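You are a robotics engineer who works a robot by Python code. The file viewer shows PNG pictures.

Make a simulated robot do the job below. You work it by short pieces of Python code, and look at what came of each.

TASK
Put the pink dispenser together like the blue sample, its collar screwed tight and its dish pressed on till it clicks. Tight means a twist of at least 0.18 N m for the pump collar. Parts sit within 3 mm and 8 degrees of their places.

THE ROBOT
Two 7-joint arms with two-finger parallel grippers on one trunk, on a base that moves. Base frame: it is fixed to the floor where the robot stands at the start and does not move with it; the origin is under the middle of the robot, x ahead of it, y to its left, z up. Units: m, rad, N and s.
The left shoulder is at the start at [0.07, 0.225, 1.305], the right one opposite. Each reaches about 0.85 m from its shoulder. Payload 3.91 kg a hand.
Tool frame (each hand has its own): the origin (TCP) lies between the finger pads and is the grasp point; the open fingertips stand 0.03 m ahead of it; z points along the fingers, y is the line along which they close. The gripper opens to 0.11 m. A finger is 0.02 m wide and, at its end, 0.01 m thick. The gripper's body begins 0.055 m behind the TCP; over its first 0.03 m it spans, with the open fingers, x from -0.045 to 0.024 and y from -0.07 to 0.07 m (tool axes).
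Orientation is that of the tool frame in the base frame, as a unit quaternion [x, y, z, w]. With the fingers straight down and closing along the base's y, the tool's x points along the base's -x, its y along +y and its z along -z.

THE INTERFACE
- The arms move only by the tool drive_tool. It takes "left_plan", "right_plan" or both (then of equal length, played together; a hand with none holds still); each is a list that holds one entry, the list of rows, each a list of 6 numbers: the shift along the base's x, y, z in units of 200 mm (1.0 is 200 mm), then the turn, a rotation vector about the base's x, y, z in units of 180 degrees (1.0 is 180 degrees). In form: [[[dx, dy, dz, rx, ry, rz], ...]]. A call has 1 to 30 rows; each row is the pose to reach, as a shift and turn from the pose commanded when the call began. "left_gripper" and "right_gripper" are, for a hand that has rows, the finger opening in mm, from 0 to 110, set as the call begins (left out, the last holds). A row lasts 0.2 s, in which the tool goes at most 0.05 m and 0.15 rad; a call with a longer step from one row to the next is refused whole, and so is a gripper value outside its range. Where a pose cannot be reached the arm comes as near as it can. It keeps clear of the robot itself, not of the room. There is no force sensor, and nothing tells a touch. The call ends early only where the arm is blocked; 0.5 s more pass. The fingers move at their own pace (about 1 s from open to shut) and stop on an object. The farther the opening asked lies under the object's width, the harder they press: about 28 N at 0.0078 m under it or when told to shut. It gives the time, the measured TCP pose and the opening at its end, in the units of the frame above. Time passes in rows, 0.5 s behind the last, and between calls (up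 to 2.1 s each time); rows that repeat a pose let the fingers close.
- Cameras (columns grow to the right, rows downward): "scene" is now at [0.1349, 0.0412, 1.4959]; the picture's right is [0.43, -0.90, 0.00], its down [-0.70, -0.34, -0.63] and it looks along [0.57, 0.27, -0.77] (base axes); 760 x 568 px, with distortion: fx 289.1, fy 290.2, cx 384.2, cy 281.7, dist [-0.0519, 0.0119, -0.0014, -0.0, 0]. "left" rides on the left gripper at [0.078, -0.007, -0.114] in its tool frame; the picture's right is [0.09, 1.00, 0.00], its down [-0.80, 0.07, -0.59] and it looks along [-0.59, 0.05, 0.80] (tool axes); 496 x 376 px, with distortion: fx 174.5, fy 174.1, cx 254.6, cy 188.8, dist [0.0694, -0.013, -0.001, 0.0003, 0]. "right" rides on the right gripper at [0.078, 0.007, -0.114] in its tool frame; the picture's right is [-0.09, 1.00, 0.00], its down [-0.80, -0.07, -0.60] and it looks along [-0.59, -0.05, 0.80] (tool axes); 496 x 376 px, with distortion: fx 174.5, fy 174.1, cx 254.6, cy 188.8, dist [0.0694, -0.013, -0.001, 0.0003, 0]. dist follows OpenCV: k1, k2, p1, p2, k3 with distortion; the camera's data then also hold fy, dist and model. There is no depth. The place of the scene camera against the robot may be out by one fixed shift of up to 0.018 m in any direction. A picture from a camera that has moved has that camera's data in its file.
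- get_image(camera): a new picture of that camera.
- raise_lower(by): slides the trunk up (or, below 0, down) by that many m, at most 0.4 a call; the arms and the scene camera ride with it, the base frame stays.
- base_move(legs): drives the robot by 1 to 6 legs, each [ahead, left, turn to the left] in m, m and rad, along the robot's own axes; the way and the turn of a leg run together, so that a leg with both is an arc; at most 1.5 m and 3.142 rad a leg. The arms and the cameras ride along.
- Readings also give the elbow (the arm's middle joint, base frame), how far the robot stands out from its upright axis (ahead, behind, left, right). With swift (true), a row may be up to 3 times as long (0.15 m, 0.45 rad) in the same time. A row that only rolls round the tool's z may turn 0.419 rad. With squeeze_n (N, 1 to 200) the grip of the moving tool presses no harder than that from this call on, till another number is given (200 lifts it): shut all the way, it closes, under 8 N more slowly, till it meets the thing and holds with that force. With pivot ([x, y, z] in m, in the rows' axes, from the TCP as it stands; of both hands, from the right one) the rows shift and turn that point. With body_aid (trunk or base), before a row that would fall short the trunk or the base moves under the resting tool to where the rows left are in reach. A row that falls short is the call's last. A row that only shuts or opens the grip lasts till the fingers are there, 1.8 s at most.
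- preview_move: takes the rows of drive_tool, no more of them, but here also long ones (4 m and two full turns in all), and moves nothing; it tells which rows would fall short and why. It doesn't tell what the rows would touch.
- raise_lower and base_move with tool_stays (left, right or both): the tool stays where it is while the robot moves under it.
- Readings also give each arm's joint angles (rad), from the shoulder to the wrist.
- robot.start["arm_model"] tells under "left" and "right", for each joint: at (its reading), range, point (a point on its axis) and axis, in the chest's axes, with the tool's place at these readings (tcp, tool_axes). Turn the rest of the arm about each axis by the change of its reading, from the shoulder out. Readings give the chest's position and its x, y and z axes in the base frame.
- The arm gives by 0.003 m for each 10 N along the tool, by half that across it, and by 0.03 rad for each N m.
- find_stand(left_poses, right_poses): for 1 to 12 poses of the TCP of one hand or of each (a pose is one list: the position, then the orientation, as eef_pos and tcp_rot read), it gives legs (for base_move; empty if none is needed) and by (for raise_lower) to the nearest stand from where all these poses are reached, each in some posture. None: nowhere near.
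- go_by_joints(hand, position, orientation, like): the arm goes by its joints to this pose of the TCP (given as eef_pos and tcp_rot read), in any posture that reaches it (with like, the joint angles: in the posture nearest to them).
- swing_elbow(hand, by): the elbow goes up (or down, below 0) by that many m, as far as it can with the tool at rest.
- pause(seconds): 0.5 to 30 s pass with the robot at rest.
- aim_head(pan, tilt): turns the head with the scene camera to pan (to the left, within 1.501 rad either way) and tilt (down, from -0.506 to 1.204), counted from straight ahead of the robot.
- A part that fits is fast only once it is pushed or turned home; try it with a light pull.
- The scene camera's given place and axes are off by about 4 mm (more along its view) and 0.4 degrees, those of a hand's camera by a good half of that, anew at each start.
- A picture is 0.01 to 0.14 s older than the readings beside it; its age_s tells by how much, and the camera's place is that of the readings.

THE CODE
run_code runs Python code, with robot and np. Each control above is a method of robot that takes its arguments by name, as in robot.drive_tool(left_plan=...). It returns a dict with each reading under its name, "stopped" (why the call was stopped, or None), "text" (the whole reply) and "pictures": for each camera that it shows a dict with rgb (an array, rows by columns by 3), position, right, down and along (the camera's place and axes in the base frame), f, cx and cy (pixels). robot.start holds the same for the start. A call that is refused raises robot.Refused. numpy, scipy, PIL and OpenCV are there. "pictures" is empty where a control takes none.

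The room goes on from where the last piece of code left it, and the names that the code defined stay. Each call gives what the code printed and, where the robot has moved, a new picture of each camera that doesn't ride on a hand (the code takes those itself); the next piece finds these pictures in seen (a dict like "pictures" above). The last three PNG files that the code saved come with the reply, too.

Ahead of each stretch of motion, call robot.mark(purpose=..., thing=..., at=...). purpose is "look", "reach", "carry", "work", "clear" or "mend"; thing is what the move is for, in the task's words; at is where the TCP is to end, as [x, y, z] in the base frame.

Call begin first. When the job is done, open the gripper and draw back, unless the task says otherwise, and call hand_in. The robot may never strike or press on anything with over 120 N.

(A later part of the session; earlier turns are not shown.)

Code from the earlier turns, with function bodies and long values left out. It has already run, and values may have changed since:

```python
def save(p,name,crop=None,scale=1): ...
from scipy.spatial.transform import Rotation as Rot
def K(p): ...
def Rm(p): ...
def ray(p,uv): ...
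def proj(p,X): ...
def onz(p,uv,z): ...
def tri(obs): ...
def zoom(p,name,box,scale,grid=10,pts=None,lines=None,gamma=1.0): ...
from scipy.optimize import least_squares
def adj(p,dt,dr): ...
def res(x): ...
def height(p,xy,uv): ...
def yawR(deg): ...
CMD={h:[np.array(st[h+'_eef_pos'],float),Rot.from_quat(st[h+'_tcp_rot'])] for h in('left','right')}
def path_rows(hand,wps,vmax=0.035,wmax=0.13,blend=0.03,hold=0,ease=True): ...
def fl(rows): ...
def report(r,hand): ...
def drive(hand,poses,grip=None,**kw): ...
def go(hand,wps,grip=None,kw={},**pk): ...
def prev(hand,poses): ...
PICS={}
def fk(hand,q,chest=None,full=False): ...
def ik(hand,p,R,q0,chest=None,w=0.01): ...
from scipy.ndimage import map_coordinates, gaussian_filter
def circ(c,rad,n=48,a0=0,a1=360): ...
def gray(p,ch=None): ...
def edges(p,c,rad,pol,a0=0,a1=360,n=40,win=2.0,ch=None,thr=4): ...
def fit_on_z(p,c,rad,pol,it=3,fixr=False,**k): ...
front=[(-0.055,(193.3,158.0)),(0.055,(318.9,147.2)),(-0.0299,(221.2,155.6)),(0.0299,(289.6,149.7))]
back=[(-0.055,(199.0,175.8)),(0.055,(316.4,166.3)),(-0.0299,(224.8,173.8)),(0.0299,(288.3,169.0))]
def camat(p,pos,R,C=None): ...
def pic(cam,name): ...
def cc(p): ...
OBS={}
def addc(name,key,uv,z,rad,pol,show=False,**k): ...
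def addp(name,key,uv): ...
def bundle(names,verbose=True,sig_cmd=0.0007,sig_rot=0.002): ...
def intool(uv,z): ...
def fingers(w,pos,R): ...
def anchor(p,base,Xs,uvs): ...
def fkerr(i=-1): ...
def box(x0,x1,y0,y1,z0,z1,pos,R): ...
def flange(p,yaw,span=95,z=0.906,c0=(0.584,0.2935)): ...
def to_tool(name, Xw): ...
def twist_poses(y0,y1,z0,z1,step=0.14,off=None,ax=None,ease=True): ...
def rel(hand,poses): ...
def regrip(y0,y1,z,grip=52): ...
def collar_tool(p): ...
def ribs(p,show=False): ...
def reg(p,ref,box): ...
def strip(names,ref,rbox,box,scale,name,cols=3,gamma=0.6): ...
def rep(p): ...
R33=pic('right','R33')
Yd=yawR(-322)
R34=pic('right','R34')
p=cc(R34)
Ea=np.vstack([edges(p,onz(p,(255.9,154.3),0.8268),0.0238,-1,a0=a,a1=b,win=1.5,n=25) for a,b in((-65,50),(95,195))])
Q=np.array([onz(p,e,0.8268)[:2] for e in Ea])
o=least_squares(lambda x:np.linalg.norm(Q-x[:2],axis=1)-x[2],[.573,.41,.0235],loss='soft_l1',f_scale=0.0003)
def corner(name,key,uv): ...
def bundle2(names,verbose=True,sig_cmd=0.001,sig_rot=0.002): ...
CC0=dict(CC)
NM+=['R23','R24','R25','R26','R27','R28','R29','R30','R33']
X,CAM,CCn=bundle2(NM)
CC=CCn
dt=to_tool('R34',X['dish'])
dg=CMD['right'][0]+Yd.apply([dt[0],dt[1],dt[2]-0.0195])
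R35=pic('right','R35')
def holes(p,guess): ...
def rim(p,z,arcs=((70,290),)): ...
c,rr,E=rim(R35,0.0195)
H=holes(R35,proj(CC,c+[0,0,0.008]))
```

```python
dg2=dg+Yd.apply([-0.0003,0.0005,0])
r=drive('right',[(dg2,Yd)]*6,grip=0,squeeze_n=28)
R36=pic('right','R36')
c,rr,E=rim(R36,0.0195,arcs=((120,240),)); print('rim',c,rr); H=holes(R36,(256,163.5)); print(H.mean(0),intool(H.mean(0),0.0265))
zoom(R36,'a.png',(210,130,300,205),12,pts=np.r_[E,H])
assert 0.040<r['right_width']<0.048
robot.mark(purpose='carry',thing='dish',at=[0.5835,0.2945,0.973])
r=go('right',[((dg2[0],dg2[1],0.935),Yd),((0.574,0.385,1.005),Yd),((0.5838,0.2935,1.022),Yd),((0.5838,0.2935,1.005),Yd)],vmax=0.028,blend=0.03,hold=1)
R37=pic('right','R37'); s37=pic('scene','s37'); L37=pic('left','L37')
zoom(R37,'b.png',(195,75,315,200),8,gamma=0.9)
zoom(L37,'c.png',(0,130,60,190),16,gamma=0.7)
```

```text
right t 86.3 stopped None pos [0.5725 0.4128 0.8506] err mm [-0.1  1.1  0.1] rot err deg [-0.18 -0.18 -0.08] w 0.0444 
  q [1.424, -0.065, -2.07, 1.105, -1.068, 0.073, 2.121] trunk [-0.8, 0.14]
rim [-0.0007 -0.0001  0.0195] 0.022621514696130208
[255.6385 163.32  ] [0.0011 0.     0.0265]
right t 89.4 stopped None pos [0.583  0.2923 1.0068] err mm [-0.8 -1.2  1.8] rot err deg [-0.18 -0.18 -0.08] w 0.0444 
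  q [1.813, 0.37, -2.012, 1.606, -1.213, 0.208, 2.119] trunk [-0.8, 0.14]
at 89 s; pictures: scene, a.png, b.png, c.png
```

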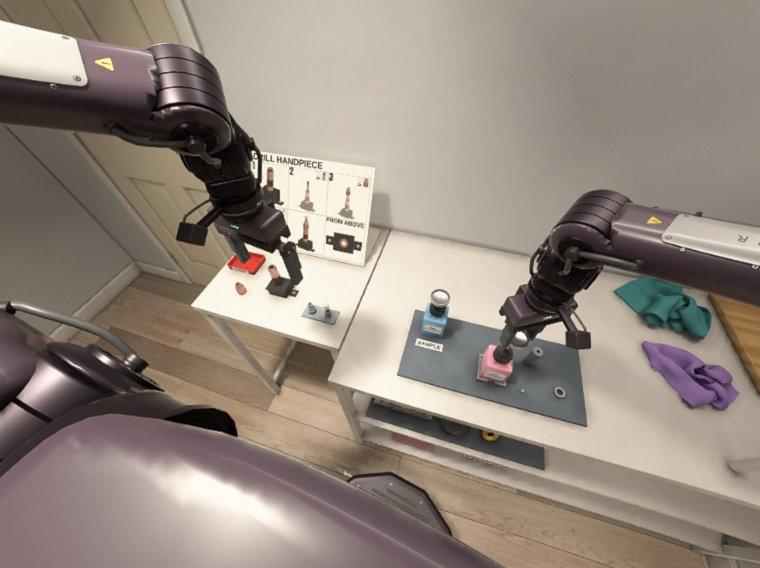

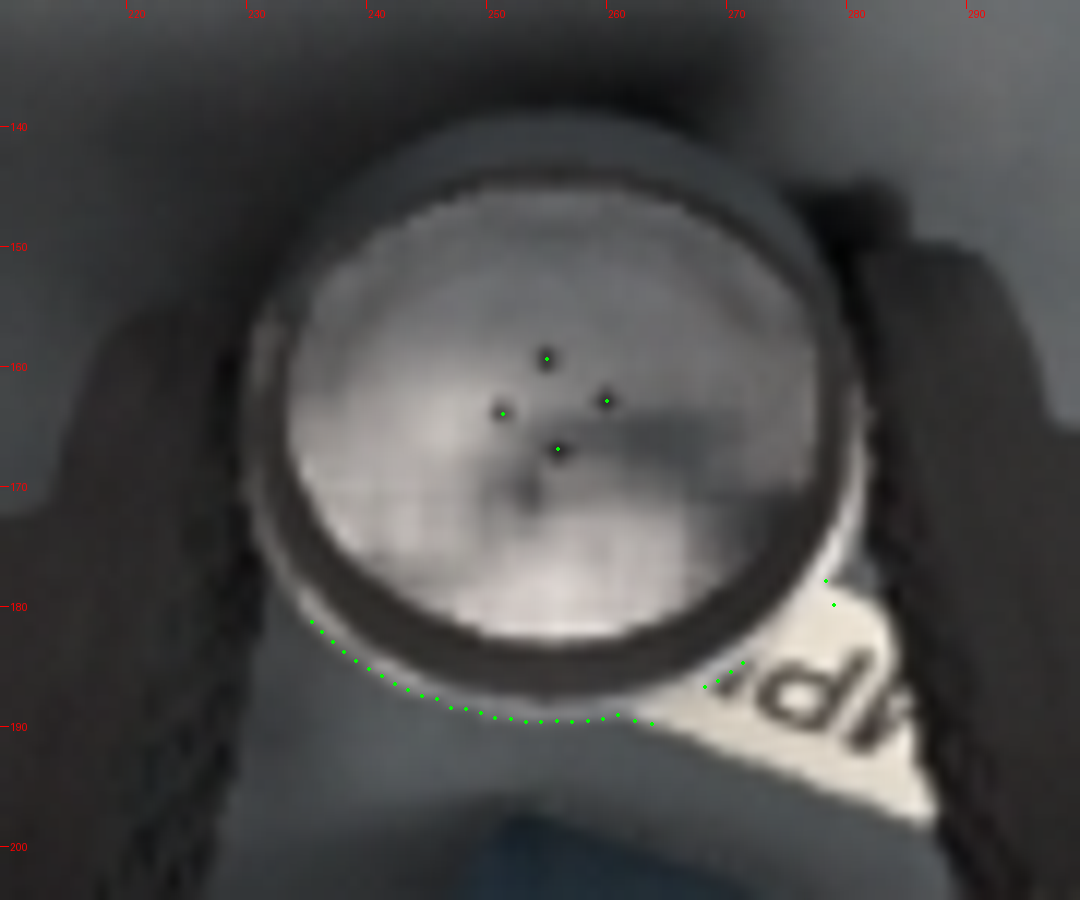

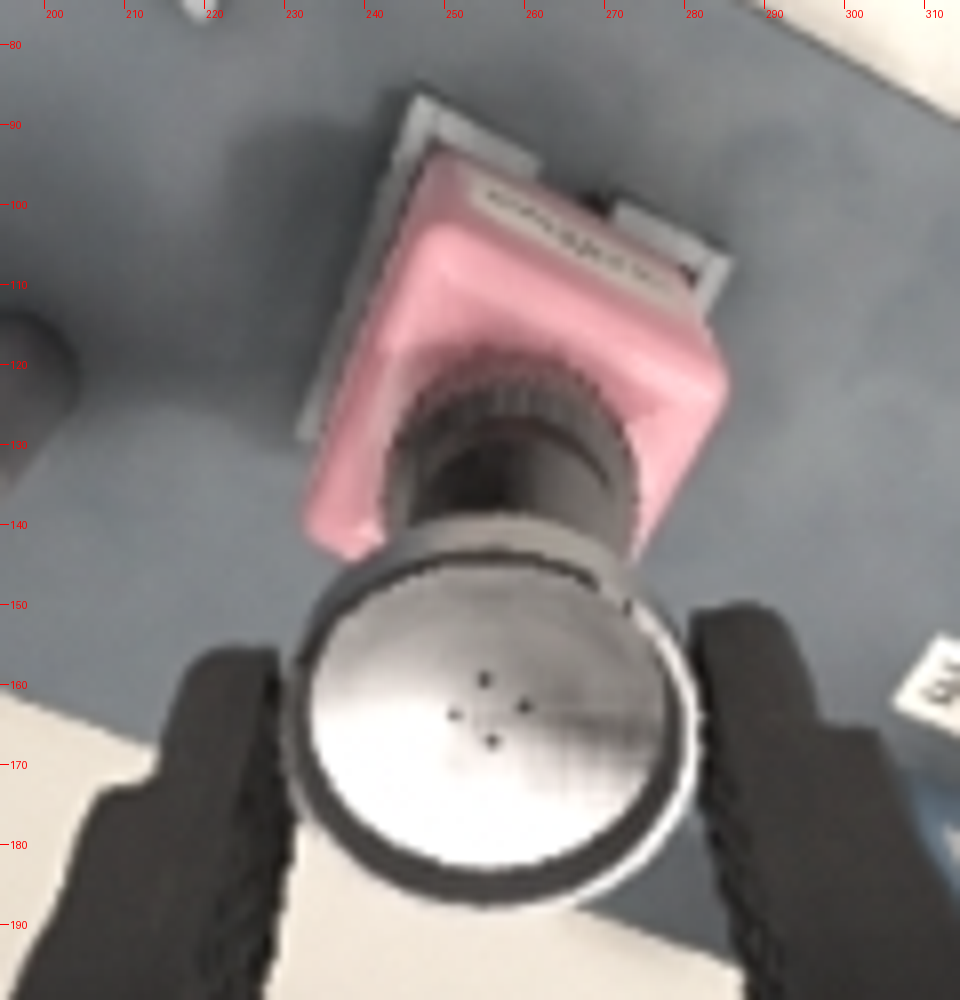

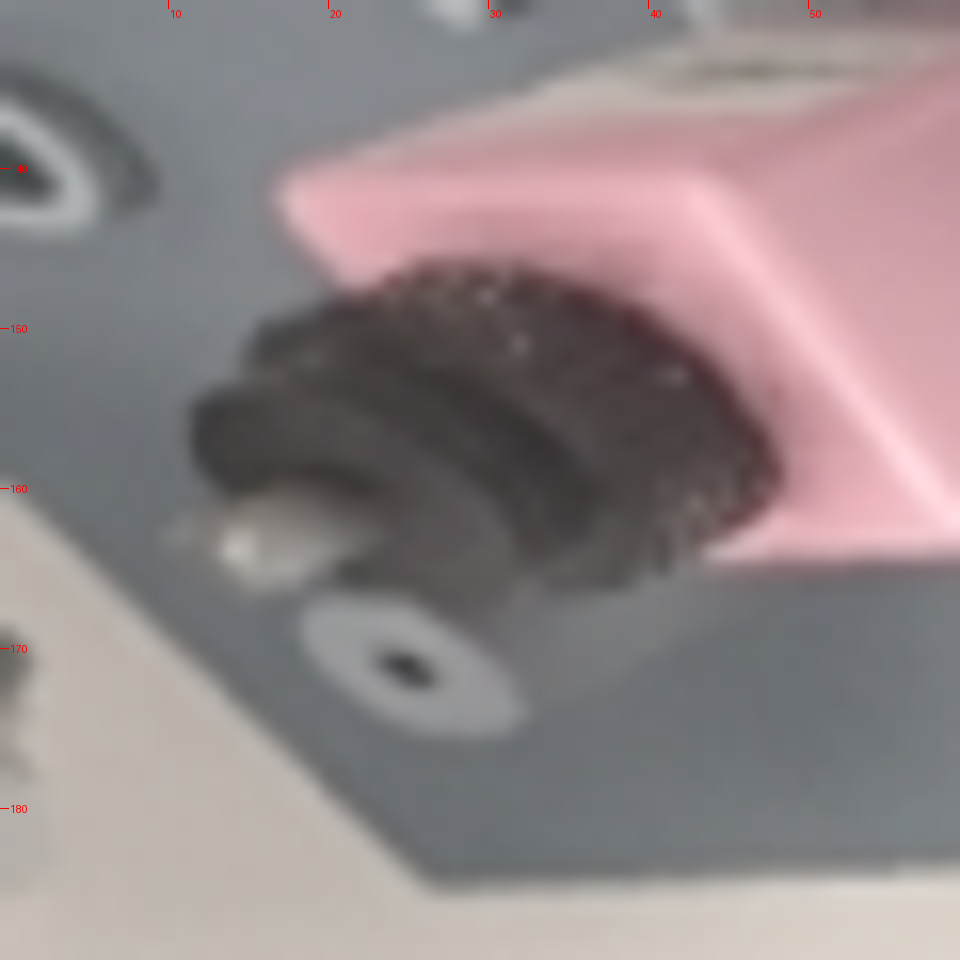

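```python
addp('R37','nest_fr',(246.8,86.0)); addp('R37','nest_fl',(286.3,106.8)); addp('R37','nest_br',(231.3,129.3))
addc('R37','peg',(219.6,73.6),0.8135,0.0037,-1,win=1.5)
NM+=['R37']; CC0=dict(CC)
X,CAM,CCn=bundle2(NM,verbose=False)
q=CAM['R33']; c,rr,sd,E=fit_on_z(q,onz(q,(255.5,190.3),0.938),0.0040,-1,a0=-200,a1=-20,win=1.5); print('stem',c,rr,sd)
STEM=c
cb,rr,sd,Eb=fit_on_z(q,[0.5835,0.2945,0.8925],0.0192,+1,a0=-155,a1=-65,win=2,fixr=True,ch=[1,0,0],it=5); print('collar bottom R33',cb,sd)
ct,rr,sd,Et=fit_on_z(q,[0.5835,0.2945,0.9225],0.0152,+1,a0=10,a1=130,win=2,it=5); print('collar top R33',ct,rr,sd)
zoom(R33,'a.png',(225,135,285,200),15,gamma=0.7,pts=np.r_[E,Eb,Et])
q=CAM['R37']; cb2,rr,sd,Eb2=fit_on_z(q,[0.5835,0.2945,0.902],0.0195,+1,a0=-240,a1=-45,win=2,ch=[1,0,0],it=5); print('collar R37',cb2,rr,sd)
print('stem in tool',to_tool('R37',STEM),'mouth',to_tool('R37',X['mouth']),'collar',to_tool('R37',cb2))
zoom(R37,'b.png',(225,80,295,150),14,gamma=0.7,pts=np.r_[Eb2,proj(q,[X[k] for k in('nest_fr','nest_fl','nest_br')])],lines=[proj(q,circ([cb[0],cb[1],z],rr)) for z,rr in((0.8925,0.0192),(0.911,0.0195),(0.9225,0.0152))])
```

```text
R37 peg [219.34  73.63] r 3.51 sd 0.19 40
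cost 57.67941518460186 488 calib [ 0.1085  0.0266 -0.2572 -0.1007  0.0266  0.7079] [0.5248 0.4716 0.697  1.9526 2.1547 1.9738]
stem [0.5838 0.2945 0.938 ] 0.004434772787220558 9.90417970973865e-05
collar bottom R33 [0.5836 0.2952 0.8925] 0.00029174062756012634
collar top R33 [0.584  0.296  0.9225] 0.014840464441638144 0.00030361373710479744
collar R37 [0.5822 0.2935 0.902 ] 0.019821295745898224 0.0005225299616392554
stem in tool [-0.0028  0.0032  0.068 ] mouth [-0.0026  0.0037  0.099 ] collar [-0.001   0.0035  0.104 ]
at 89 s; pictures: a.png, b.png
```

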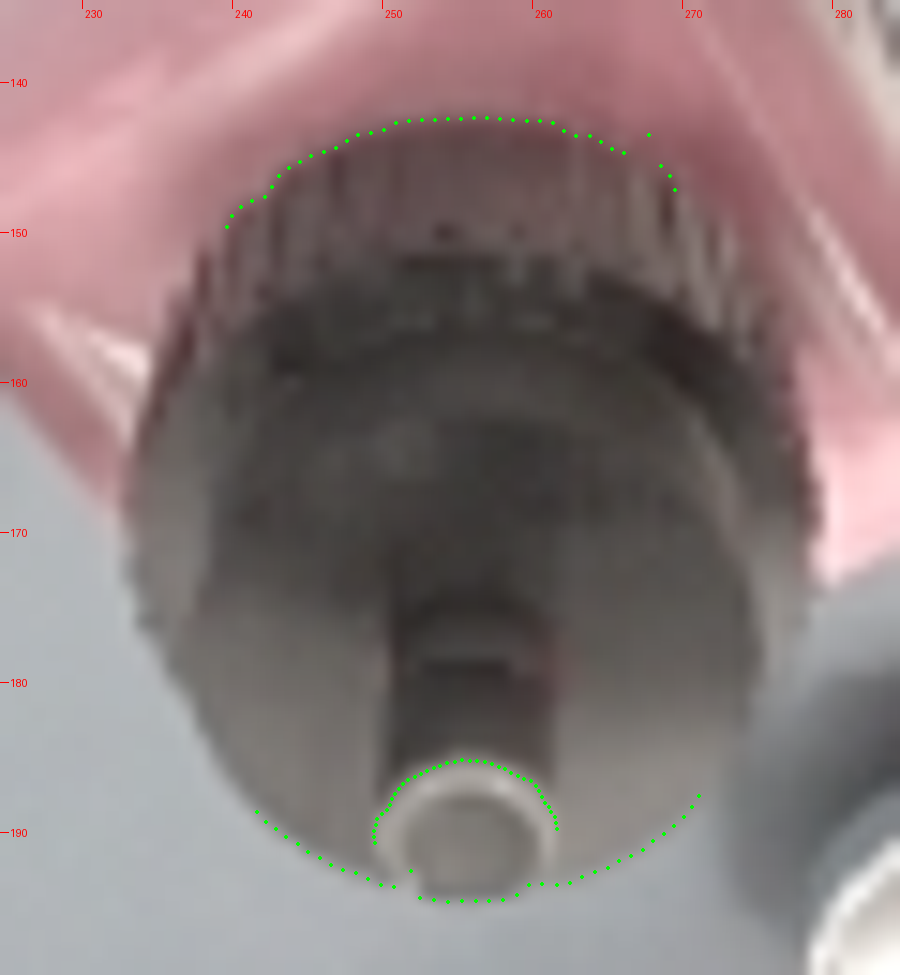

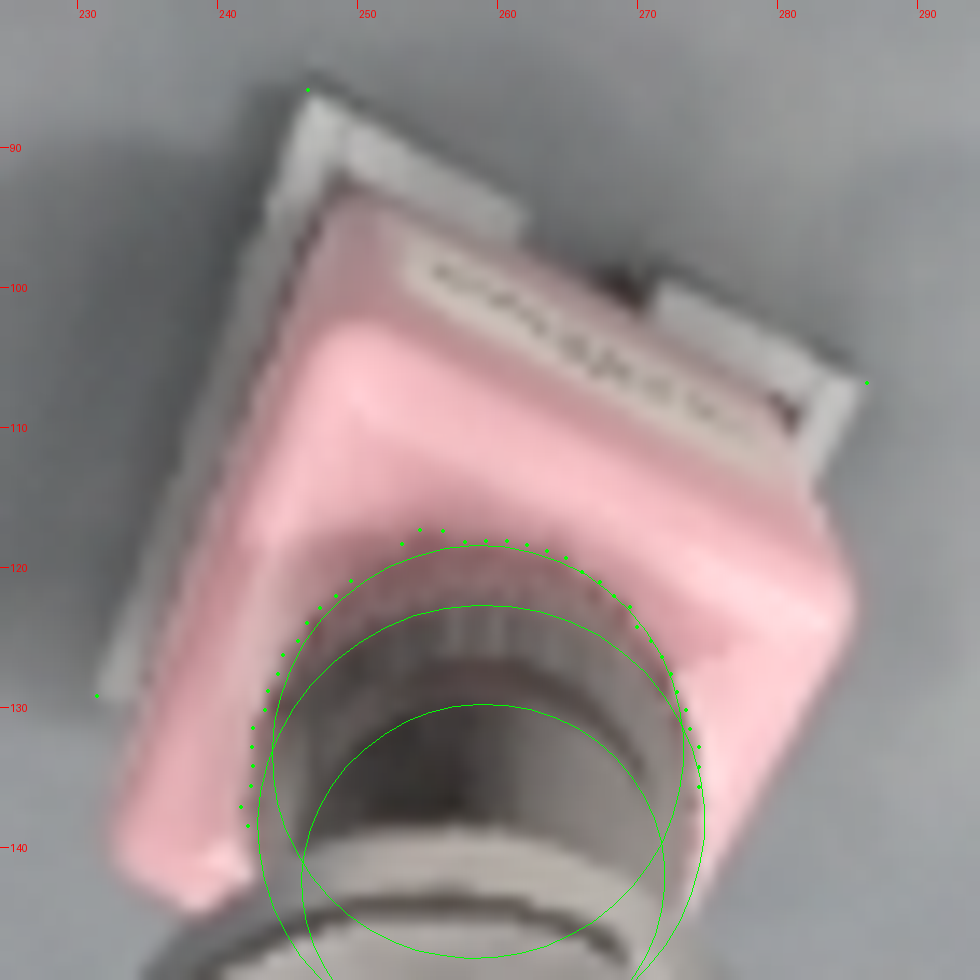

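```python
CC=CCn
r=go('right',[((0.5837,0.2954,0.998),Yd),((0.5837,0.2954,0.987),Yd)],vmax=0.007,hold=1)
R38=pic('right','R38'); s38=pic('scene','s38'); L38=pic('left','L38')
zoom(R38,'a.png',(215,68,300,153),12,gamma=0.8)
zoom(L38,'c.png',(0,135,60,190),17,gamma=0.7)
zoom(s38,'b.png',(480,320,540,380),16,gamma=0.7)
```

```text
right t 90.7 stopped None pos [0.584  0.2958 0.9868] err mm [ 0.3  0.4 -0.2] rot err deg [-0.18 -0.18 -0.08] w 0.0444 
  q [1.773, 0.353, -2.025, 1.578, -1.189, 0.182, 2.114] trunk [-0.8, 0.14]
at 91 s; pictures: scene, a.png, c.png, b.png
```

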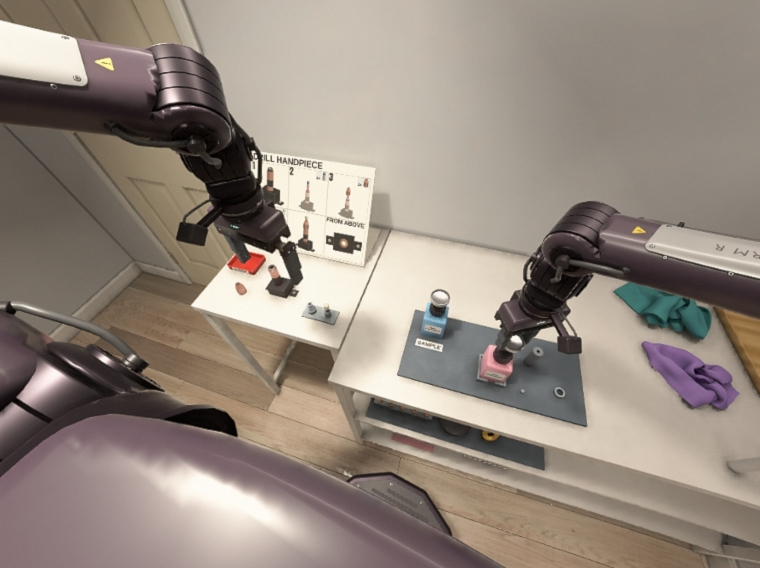

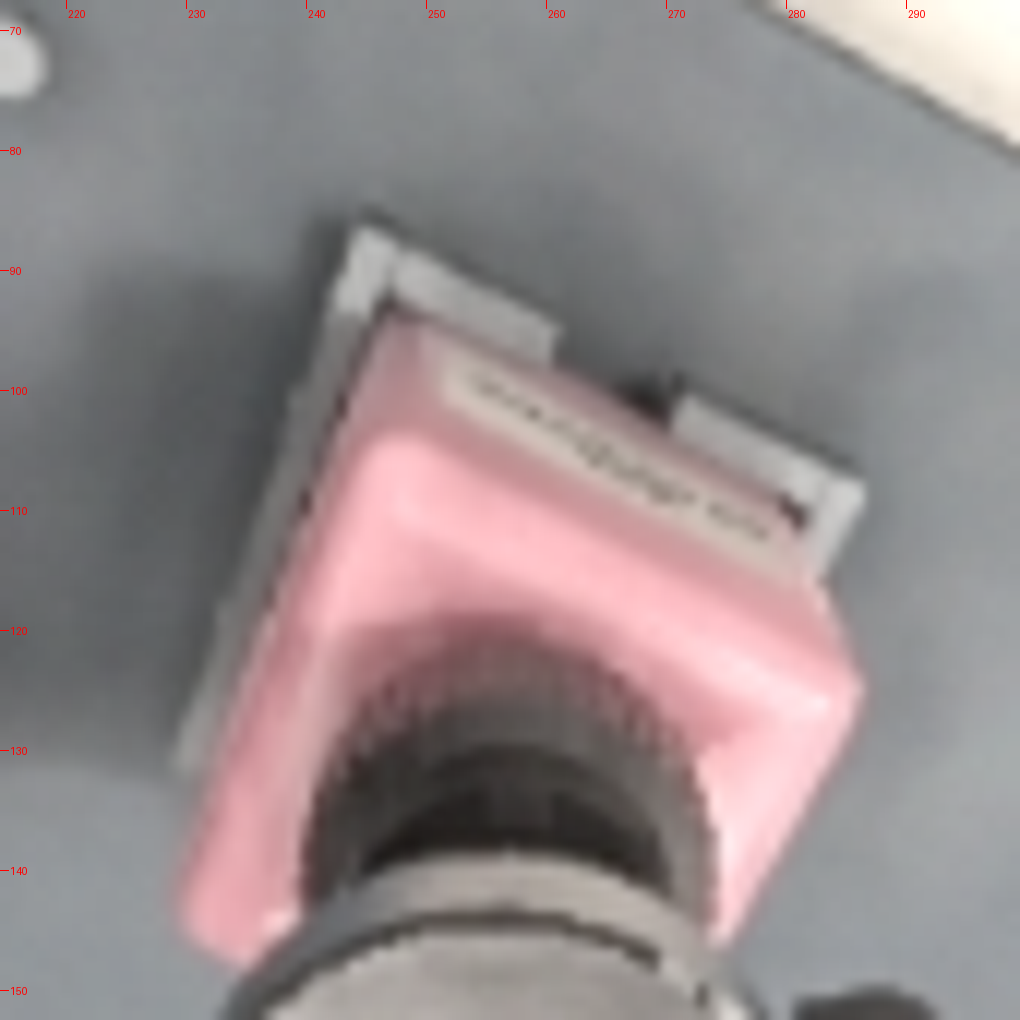

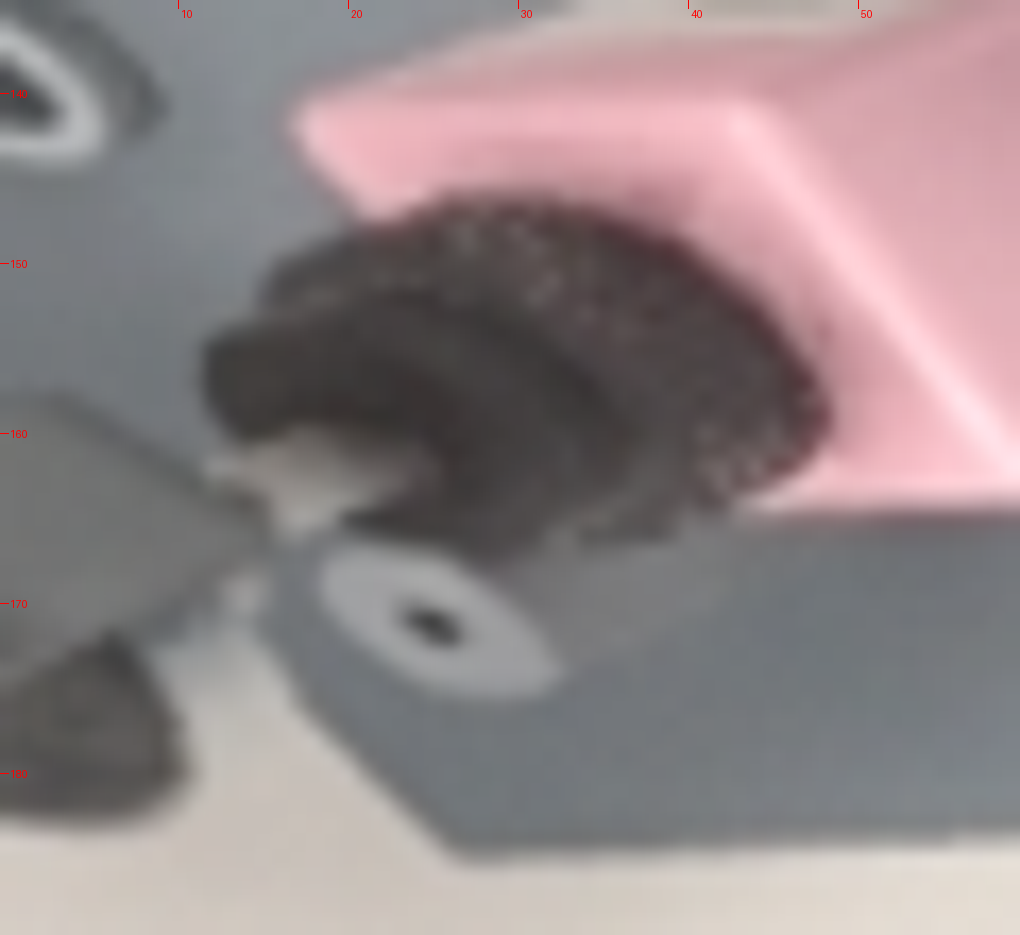

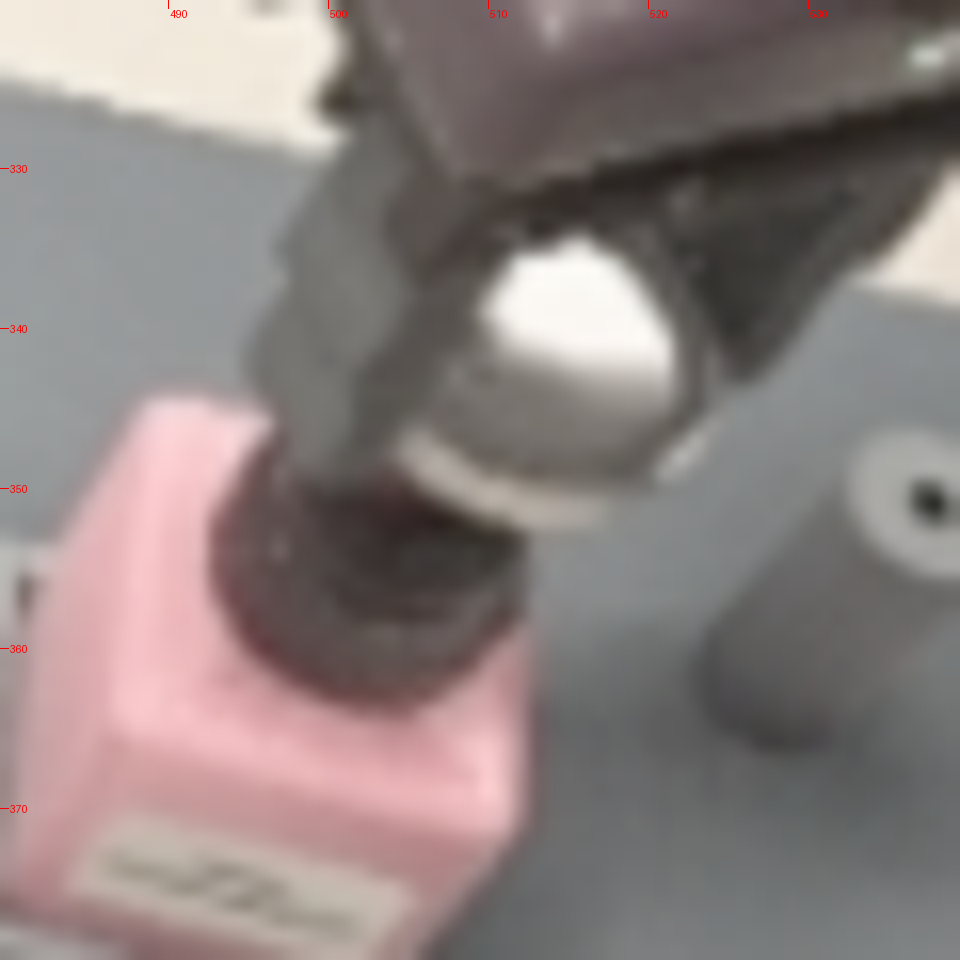

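```python
addp('R38','nest_fr',(244.3,85.9)); addp('R38','nest_fl',(286.9,108.0)); addp('R38','nest_br',(228.4,131.7))
addc('R38','peg',(215.3,72.6),0.8135,0.0037,-1,win=1.5)
NM+=['R38']; X,CAM,CCn=bundle2(NM,verbose=False); CC=CCn
q=CAM['R33']; STEM,rr,sd,E=fit_on_z(q,onz(q,(255.5,190.3),0.9375),0.0040,-1,a0=-200,a1=-20,win=1.5)
cb,rr,sd,Eb=fit_on_z(q,[0.5835,0.2945,0.8925],0.0192,+1,a0=-155,a1=-65,win=2,fixr=True,ch=[1,0,0],it=5)
print(STEM,cb,'stem in tool',to_tool('R38',STEM),'collar(R33) in tool',to_tool('R38',cb))
q=CAM['R38']
cb2,rr,sd,Eb2=fit_on_z(q,[0.5835,0.2945,0.8925],0.0192,+1,a0=-187,a1=-97,win=1.5,fixr=True,ch=[1,0,0],it=5); print('collar bottom',cb2,sd,to_tool('R38',cb2))
El=np.vstack([edges(q,[0.5835,0.295,0.911],0.0195,+1,a0=a,a1=a+25,n=8,win=2,ch=[1,0,0]) for a in(-245,-65)]); print(np.round([to_tool('R38',onz(q,e,0.911)) for e in El],4))
H=holes(R38,(256,163.5)); print('holes',H.mean(0)); c,rr,E=rim(R38,0.0195,arcs=((120,240),)); print('rim',c,rr)
zoom(R38,'b.png',(225,110,290,150),16,gamma=0.7,pts=np.r_[Eb2,El],lines=[proj(q,circ([cb[0],cb[1],z],rr)) for z,rr in((0.8925,0.0192),(0.911,0.0195),(0.9225,0.0152))])
```

```text
R38 peg [215.2   72.59] r 3.53 sd 0.16 40
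cost 58.343222523703346 502 calib [ 0.1014  0.0388 -0.317   0.0048  0.3013  0.7127] [0.5244 0.4714 0.6944 1.9338 2.1302 1.9704]
[0.5839 0.295  0.9375] [0.5836 0.2953 0.8925] stem in tool [-0.0006  0.0013  0.0493] collar(R33) in tool [-0.0005  0.0019  0.0943]
collar bottom [0.5834 0.2946 0.8925] 0.00014164026771634362 [0.0001 0.0015 0.0943]
[[-0.0045  0.0203  0.0757]
 [-0.0034  0.0208  0.0757]
 [-0.0022  0.0212  0.0757]
 [-0.001   0.0211  0.0757]
 [ 0.0002  0.0212  0.0757]
 [ 0.0014  0.0213  0.0757]
 [ 0.0027  0.0212  0.0757]
 [ 0.0039  0.0213  0.0757]
 [ 0.0042 -0.0178  0.0758]
 [ 0.003  -0.0178  0.0758]
 [ 0.0017 -0.0179  0.0758]
 [ 0.0005 -0.0184  0.0758]
 [-0.0009 -0.0195  0.0758]
 [-0.0028 -0.0163  0.0758]
 [-0.0039 -0.016   0.0758]]
holes [255.6402 163.4076]
rim [-0.0002 -0.0002  0.0195] 0.023218862174196695
at 91 s; pictures: b.png
```

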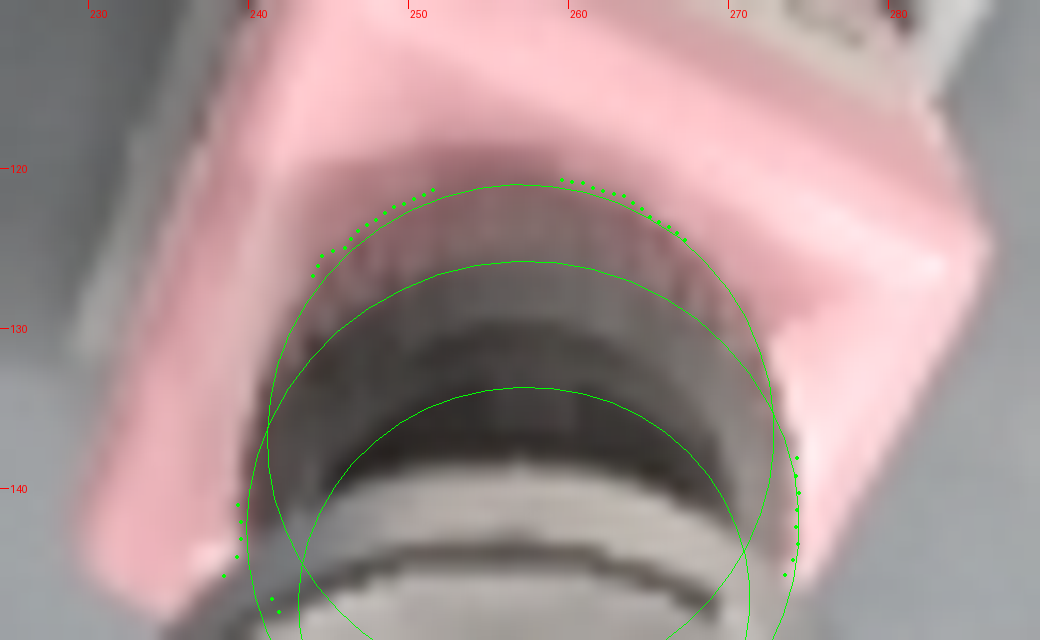

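```python
pd=np.array([0.5830,0.2963,0])
r=go('right',[((pd[0],pd[1],0.9855),Yd),((pd[0],pd[1],0.9765),Yd)],vmax=0.003,blend=0.001)
R39=pic('right','R39'); L39=pic('left','L39'); print(fkerr(),r['chest position'])
H=holes(R39,(256,163.5)); print('holes',H.mean(0))
zoom(R39,'a.png',(205,68,305,198),8,gamma=0.8)
zoom(L39,'c.png',(0,135,60,190),17,gamma=0.7)
```

```text
right t 92.1 stopped None pos [0.5836 0.2975 0.9768] err mm [0.6 1.2 0.3] rot err deg [-0.18 -0.18 -0.08] w 0.0444 
  q [1.751, 0.346, -2.03, 1.569, -1.175, 0.164, 2.114] trunk [-0.8, 0.14]
(array([-3.6, -0.7,  0.2]), array([-0.17, -0.28, -0.04])) [0.0902, 0.3846, 1.3049]
holes [255.6344 163.4112]
at 92 s; pictures: scene, a.png, c.png
```

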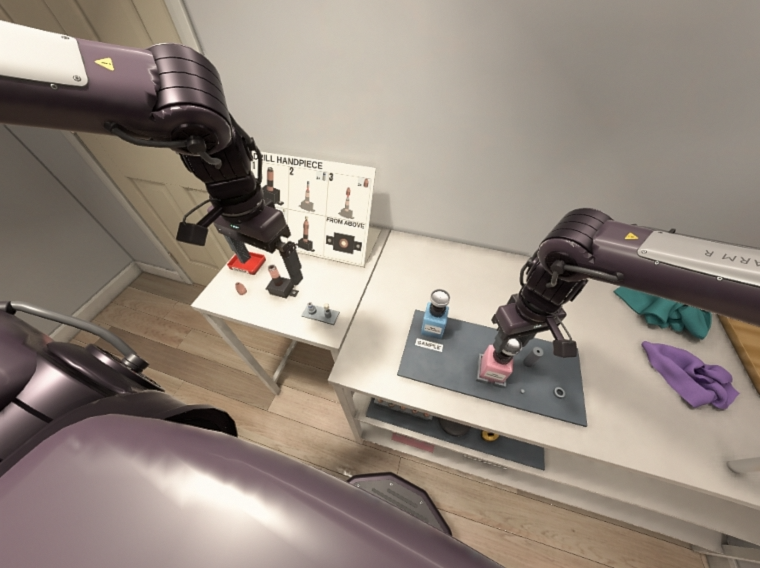

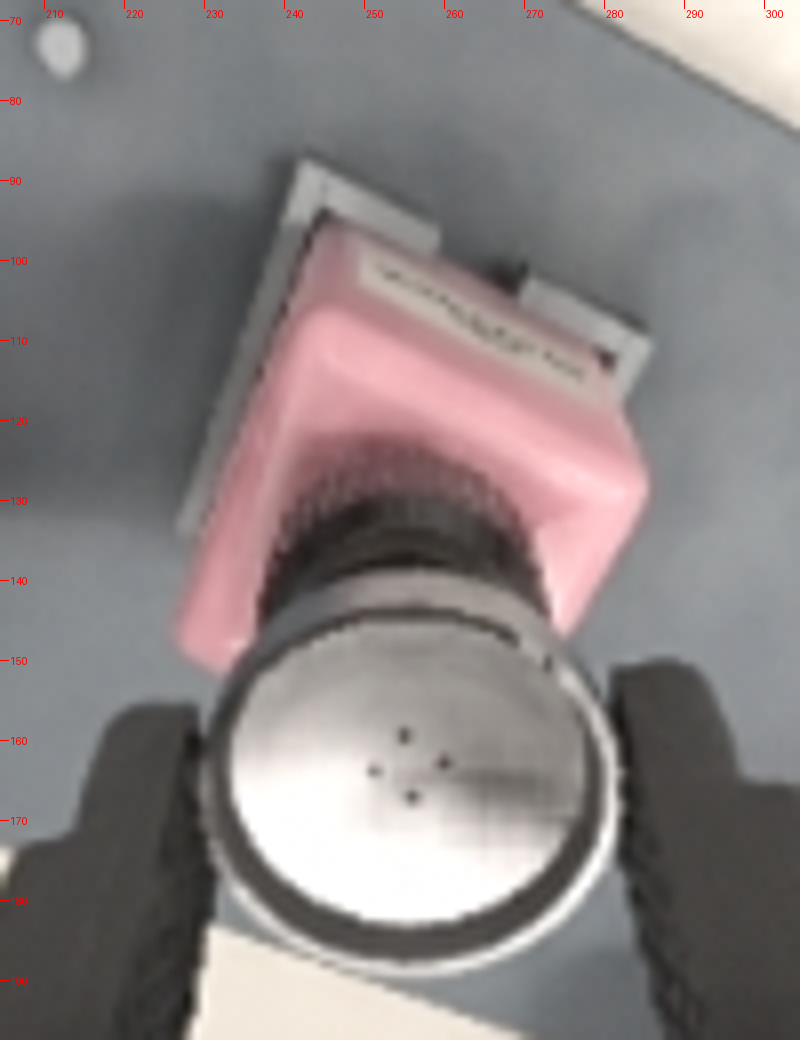

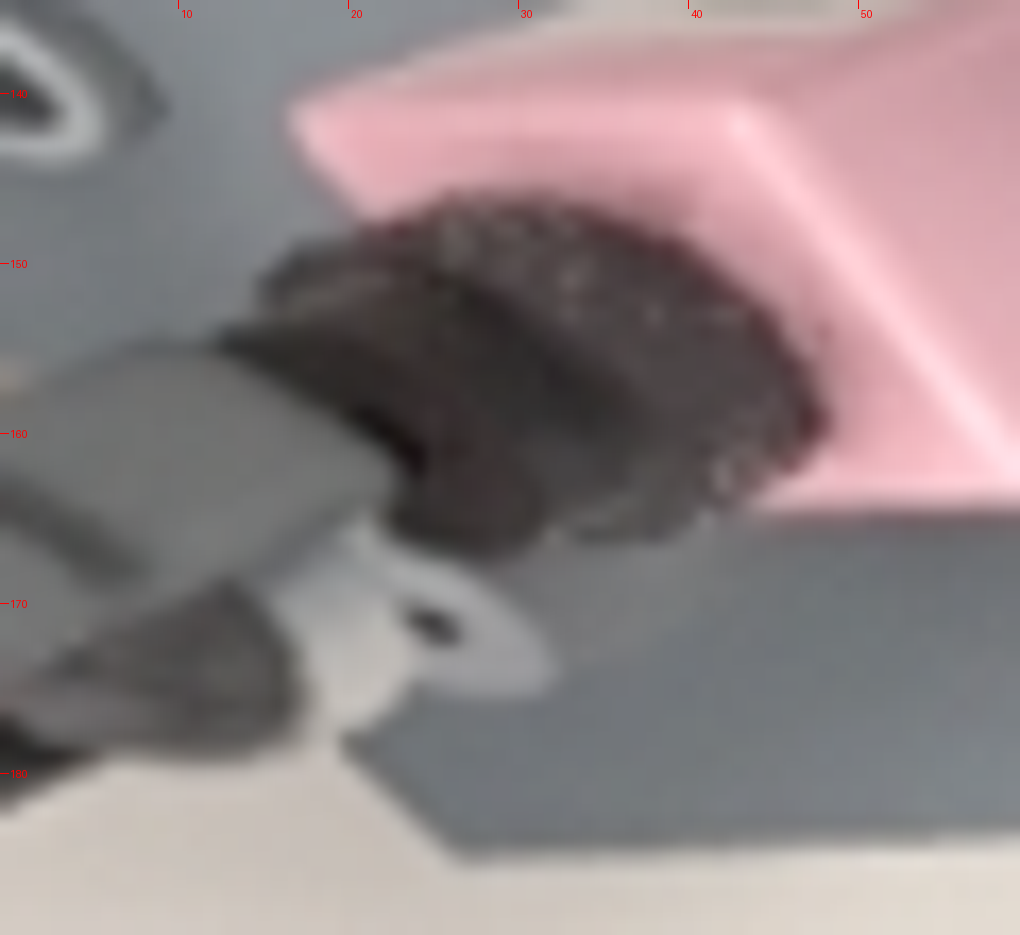

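```python
robot.mark(purpose='work',thing='dish',at=[0.5832,0.296,0.972])
r=go('right',[((0.5831,0.2960,0.9645),Yd)],vmax=0.003,hold=1)
R40=pic('right','R40'); L40=pic('left','L40'); print(fkerr(),r['chest position'])
H=holes(R40,(256,163.5)); print('holes',H.mean(0))
zoom(R40,'a.png',(205,68,305,198),8,gamma=0.8)
zoom(L40,'c.png',(0,135,60,190),17,gamma=0.7)
```

```text
right t 93.8 stopped None pos [0.5833 0.2971 0.9717] err mm [0.2 1.1 7.2] rot err deg [-0.07 -0.15  0.03] w 0.0444 
  q [1.737, 0.344, -2.032, 1.559, -1.168, 0.155, 2.107] trunk [-0.8, 0.14]
(array([-2.9, -0.6,  6.3]), array([-0.1 , -0.3 ,  0.01])) [0.0877, 0.3846, 1.3042]
holes [255.6163 163.4017]
at 94 s; pictures: scene, a.png, c.png
```

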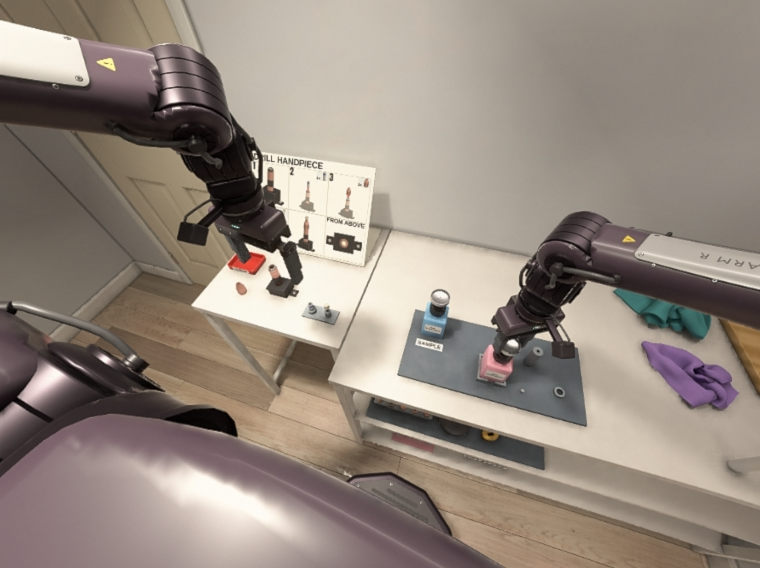

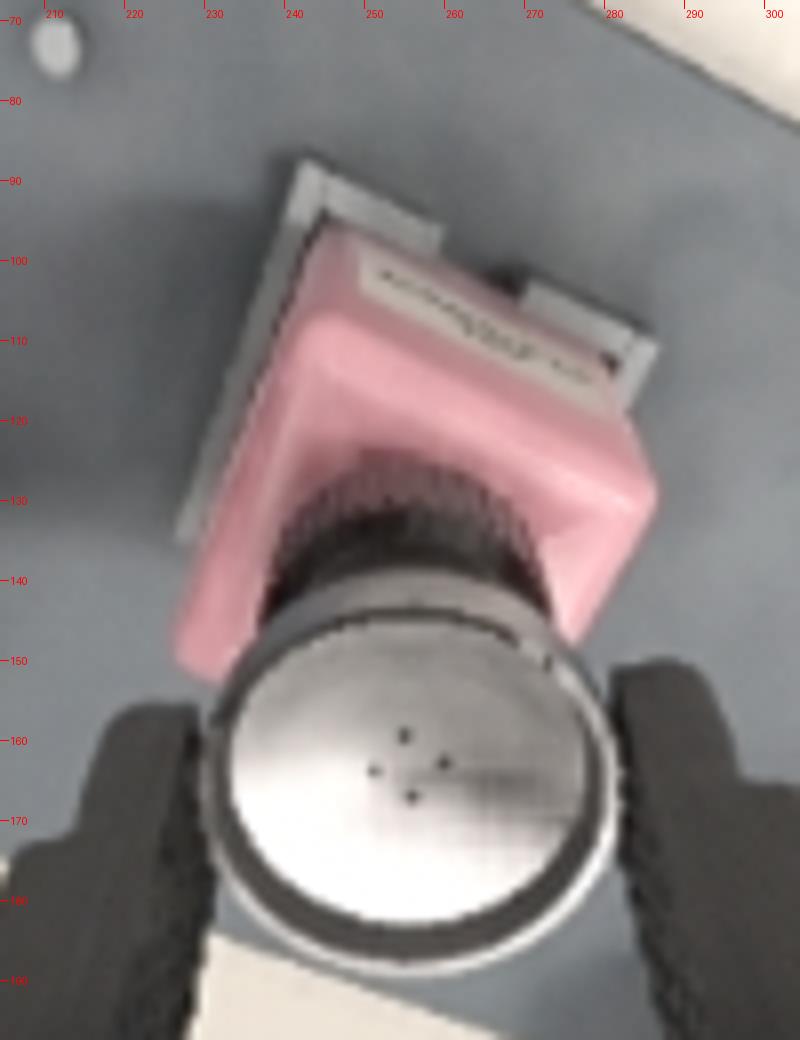

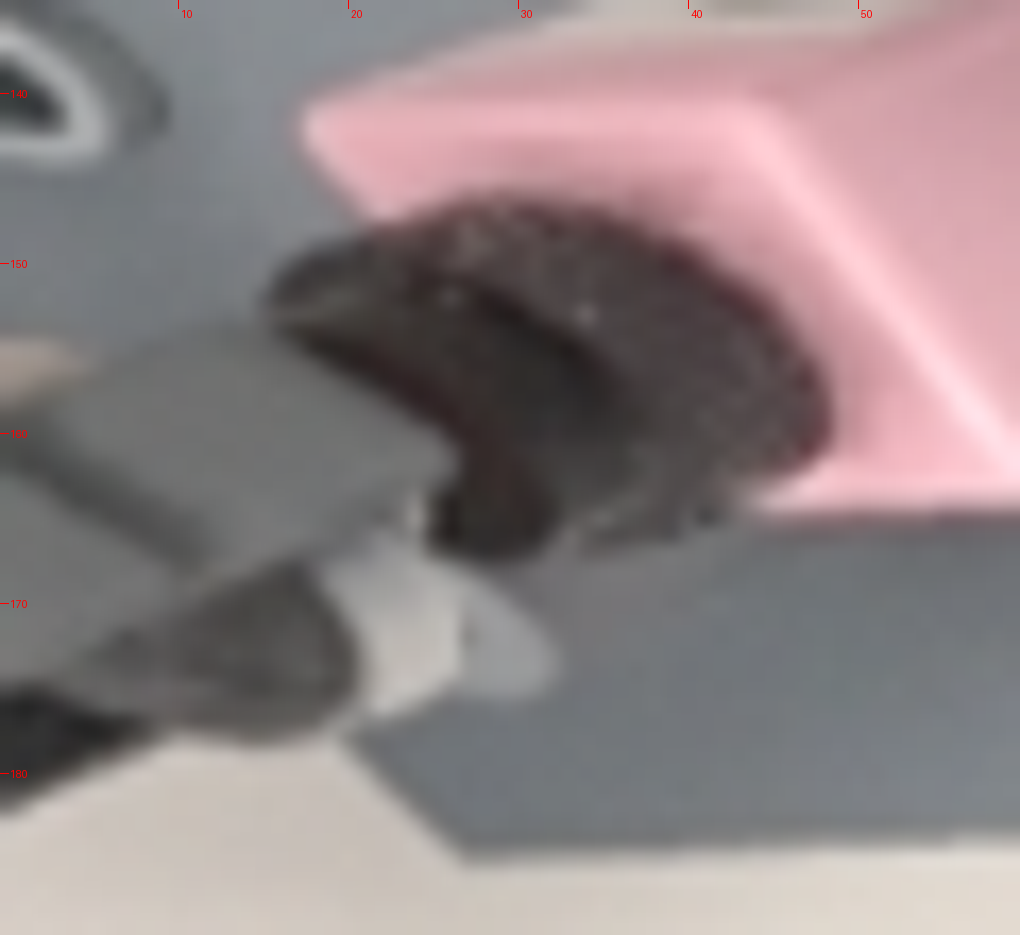

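```python
r=go('right',[((0.5831,0.2960,0.9765),Yd)],vmax=0.005,hold=1)
R41=pic('right','R41'); L41=pic('left','L41'); s41=pic('scene','s41'); print(fkerr(),r['chest position'])
H=holes(R41,(256,163.5)); print('holes',H.mean(0))
strip(['R39','R41'],'R39',(230,145,285,190),(215,80,295,160),7,'a.png',cols=2,gamma=0.8)
strip(['L39','L41'],'L39',(55,120,100,160),(0,122,70,185),9,'b.png',cols=2,gamma=0.7)
```

```text
right t 94.9 stopped None pos [0.582  0.2973 0.9777] err mm [-1.1  1.3  1.2] rot err deg [ 0.   -0.    0.03] w 0.0444 
  q [1.747, 0.349, -2.021, 1.567, -1.18, 0.162, 2.11] trunk [-0.8, 0.14]
(array([-3.1,  0.2,  1.2]), array([ 0.04, -0.29, -0.04])) [0.0899, 0.3849, 1.3043]
holes [255.6146 163.3994]
R39 [-0. -0.]
R41 [-0.0208  0.0064]
L39 [ 0. -0.]
L41 [0.1406 0.116 ]
at 95 s; pictures: scene, a.png, b.png
```

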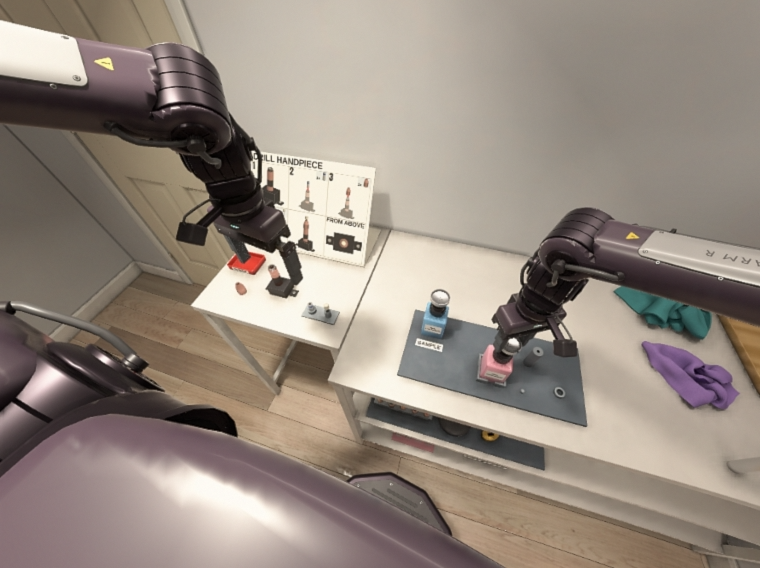

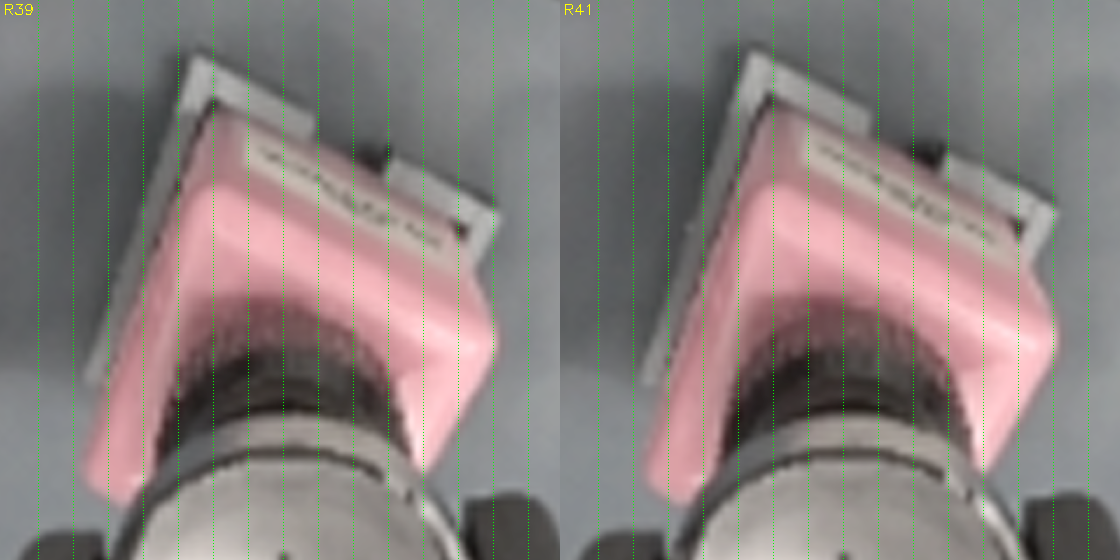

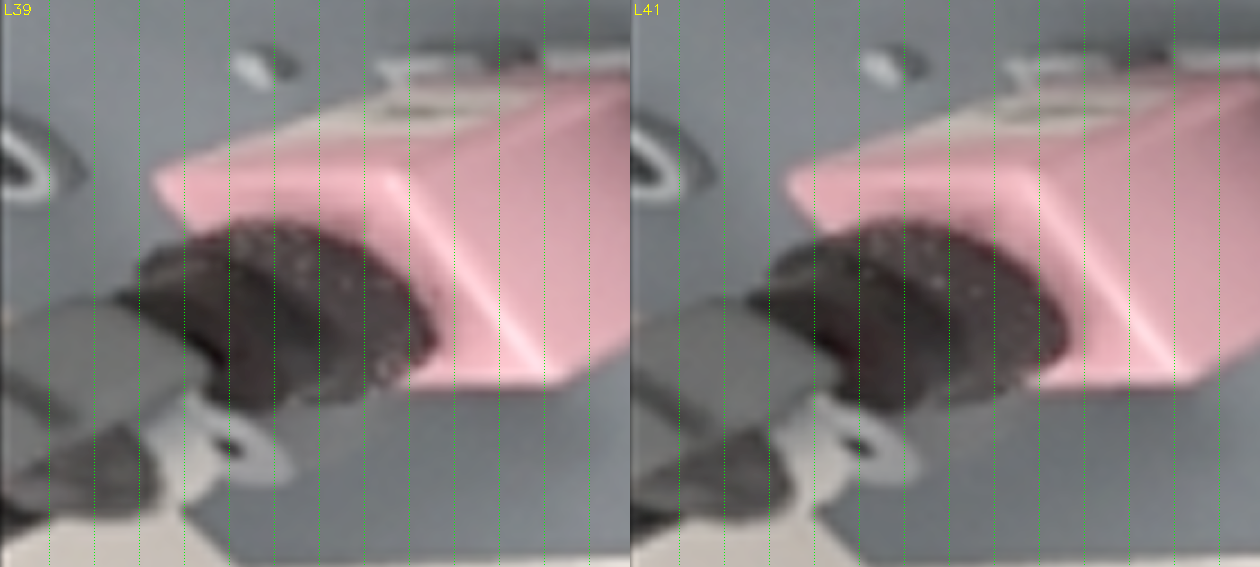

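```python
r=go('right',[((0.5831,0.2960,0.9865),Yd)],vmax=0.005,hold=1)
R42=pic('right','R42'); L42=pic('left','L42'); s42=pic('scene','s42'); print(fkerr(),r['chest position'])
H=holes(R42,(256,163.5)); print('holes',H.mean(0))
strip(['R38','R42'],'R38',(230,145,285,190),(215,80,295,160),7,'a.png',cols=2,gamma=0.8)
strip(['L38','L42'],'L38',(100,100,165,160),(0,122,70,185),9,'b.png',cols=2,gamma=0.7)
```

```text
right t 96.0 stopped None pos [0.5821 0.2982 0.9878] err mm [-1.   2.2  1.3] rot err deg [ 0.   -0.    0.03] w 0.0444 
  q [1.763, 0.353, -2.009, 1.578, -1.197, 0.175, 2.114] trunk [-0.8, 0.14]
(array([-4.2,  1.3,  0.8]), array([ 0.06, -0.15,  0.03])) [0.0902, 0.3849, 1.3044]
holes [255.6033 163.3988]
R38 [-0. -0.]
R42 [-0.0397  0.0614]
L38 [ 0. -0.]
L42 [-0.0181 -0.0618]
at 96 s; pictures: scene, a.png, b.png
```

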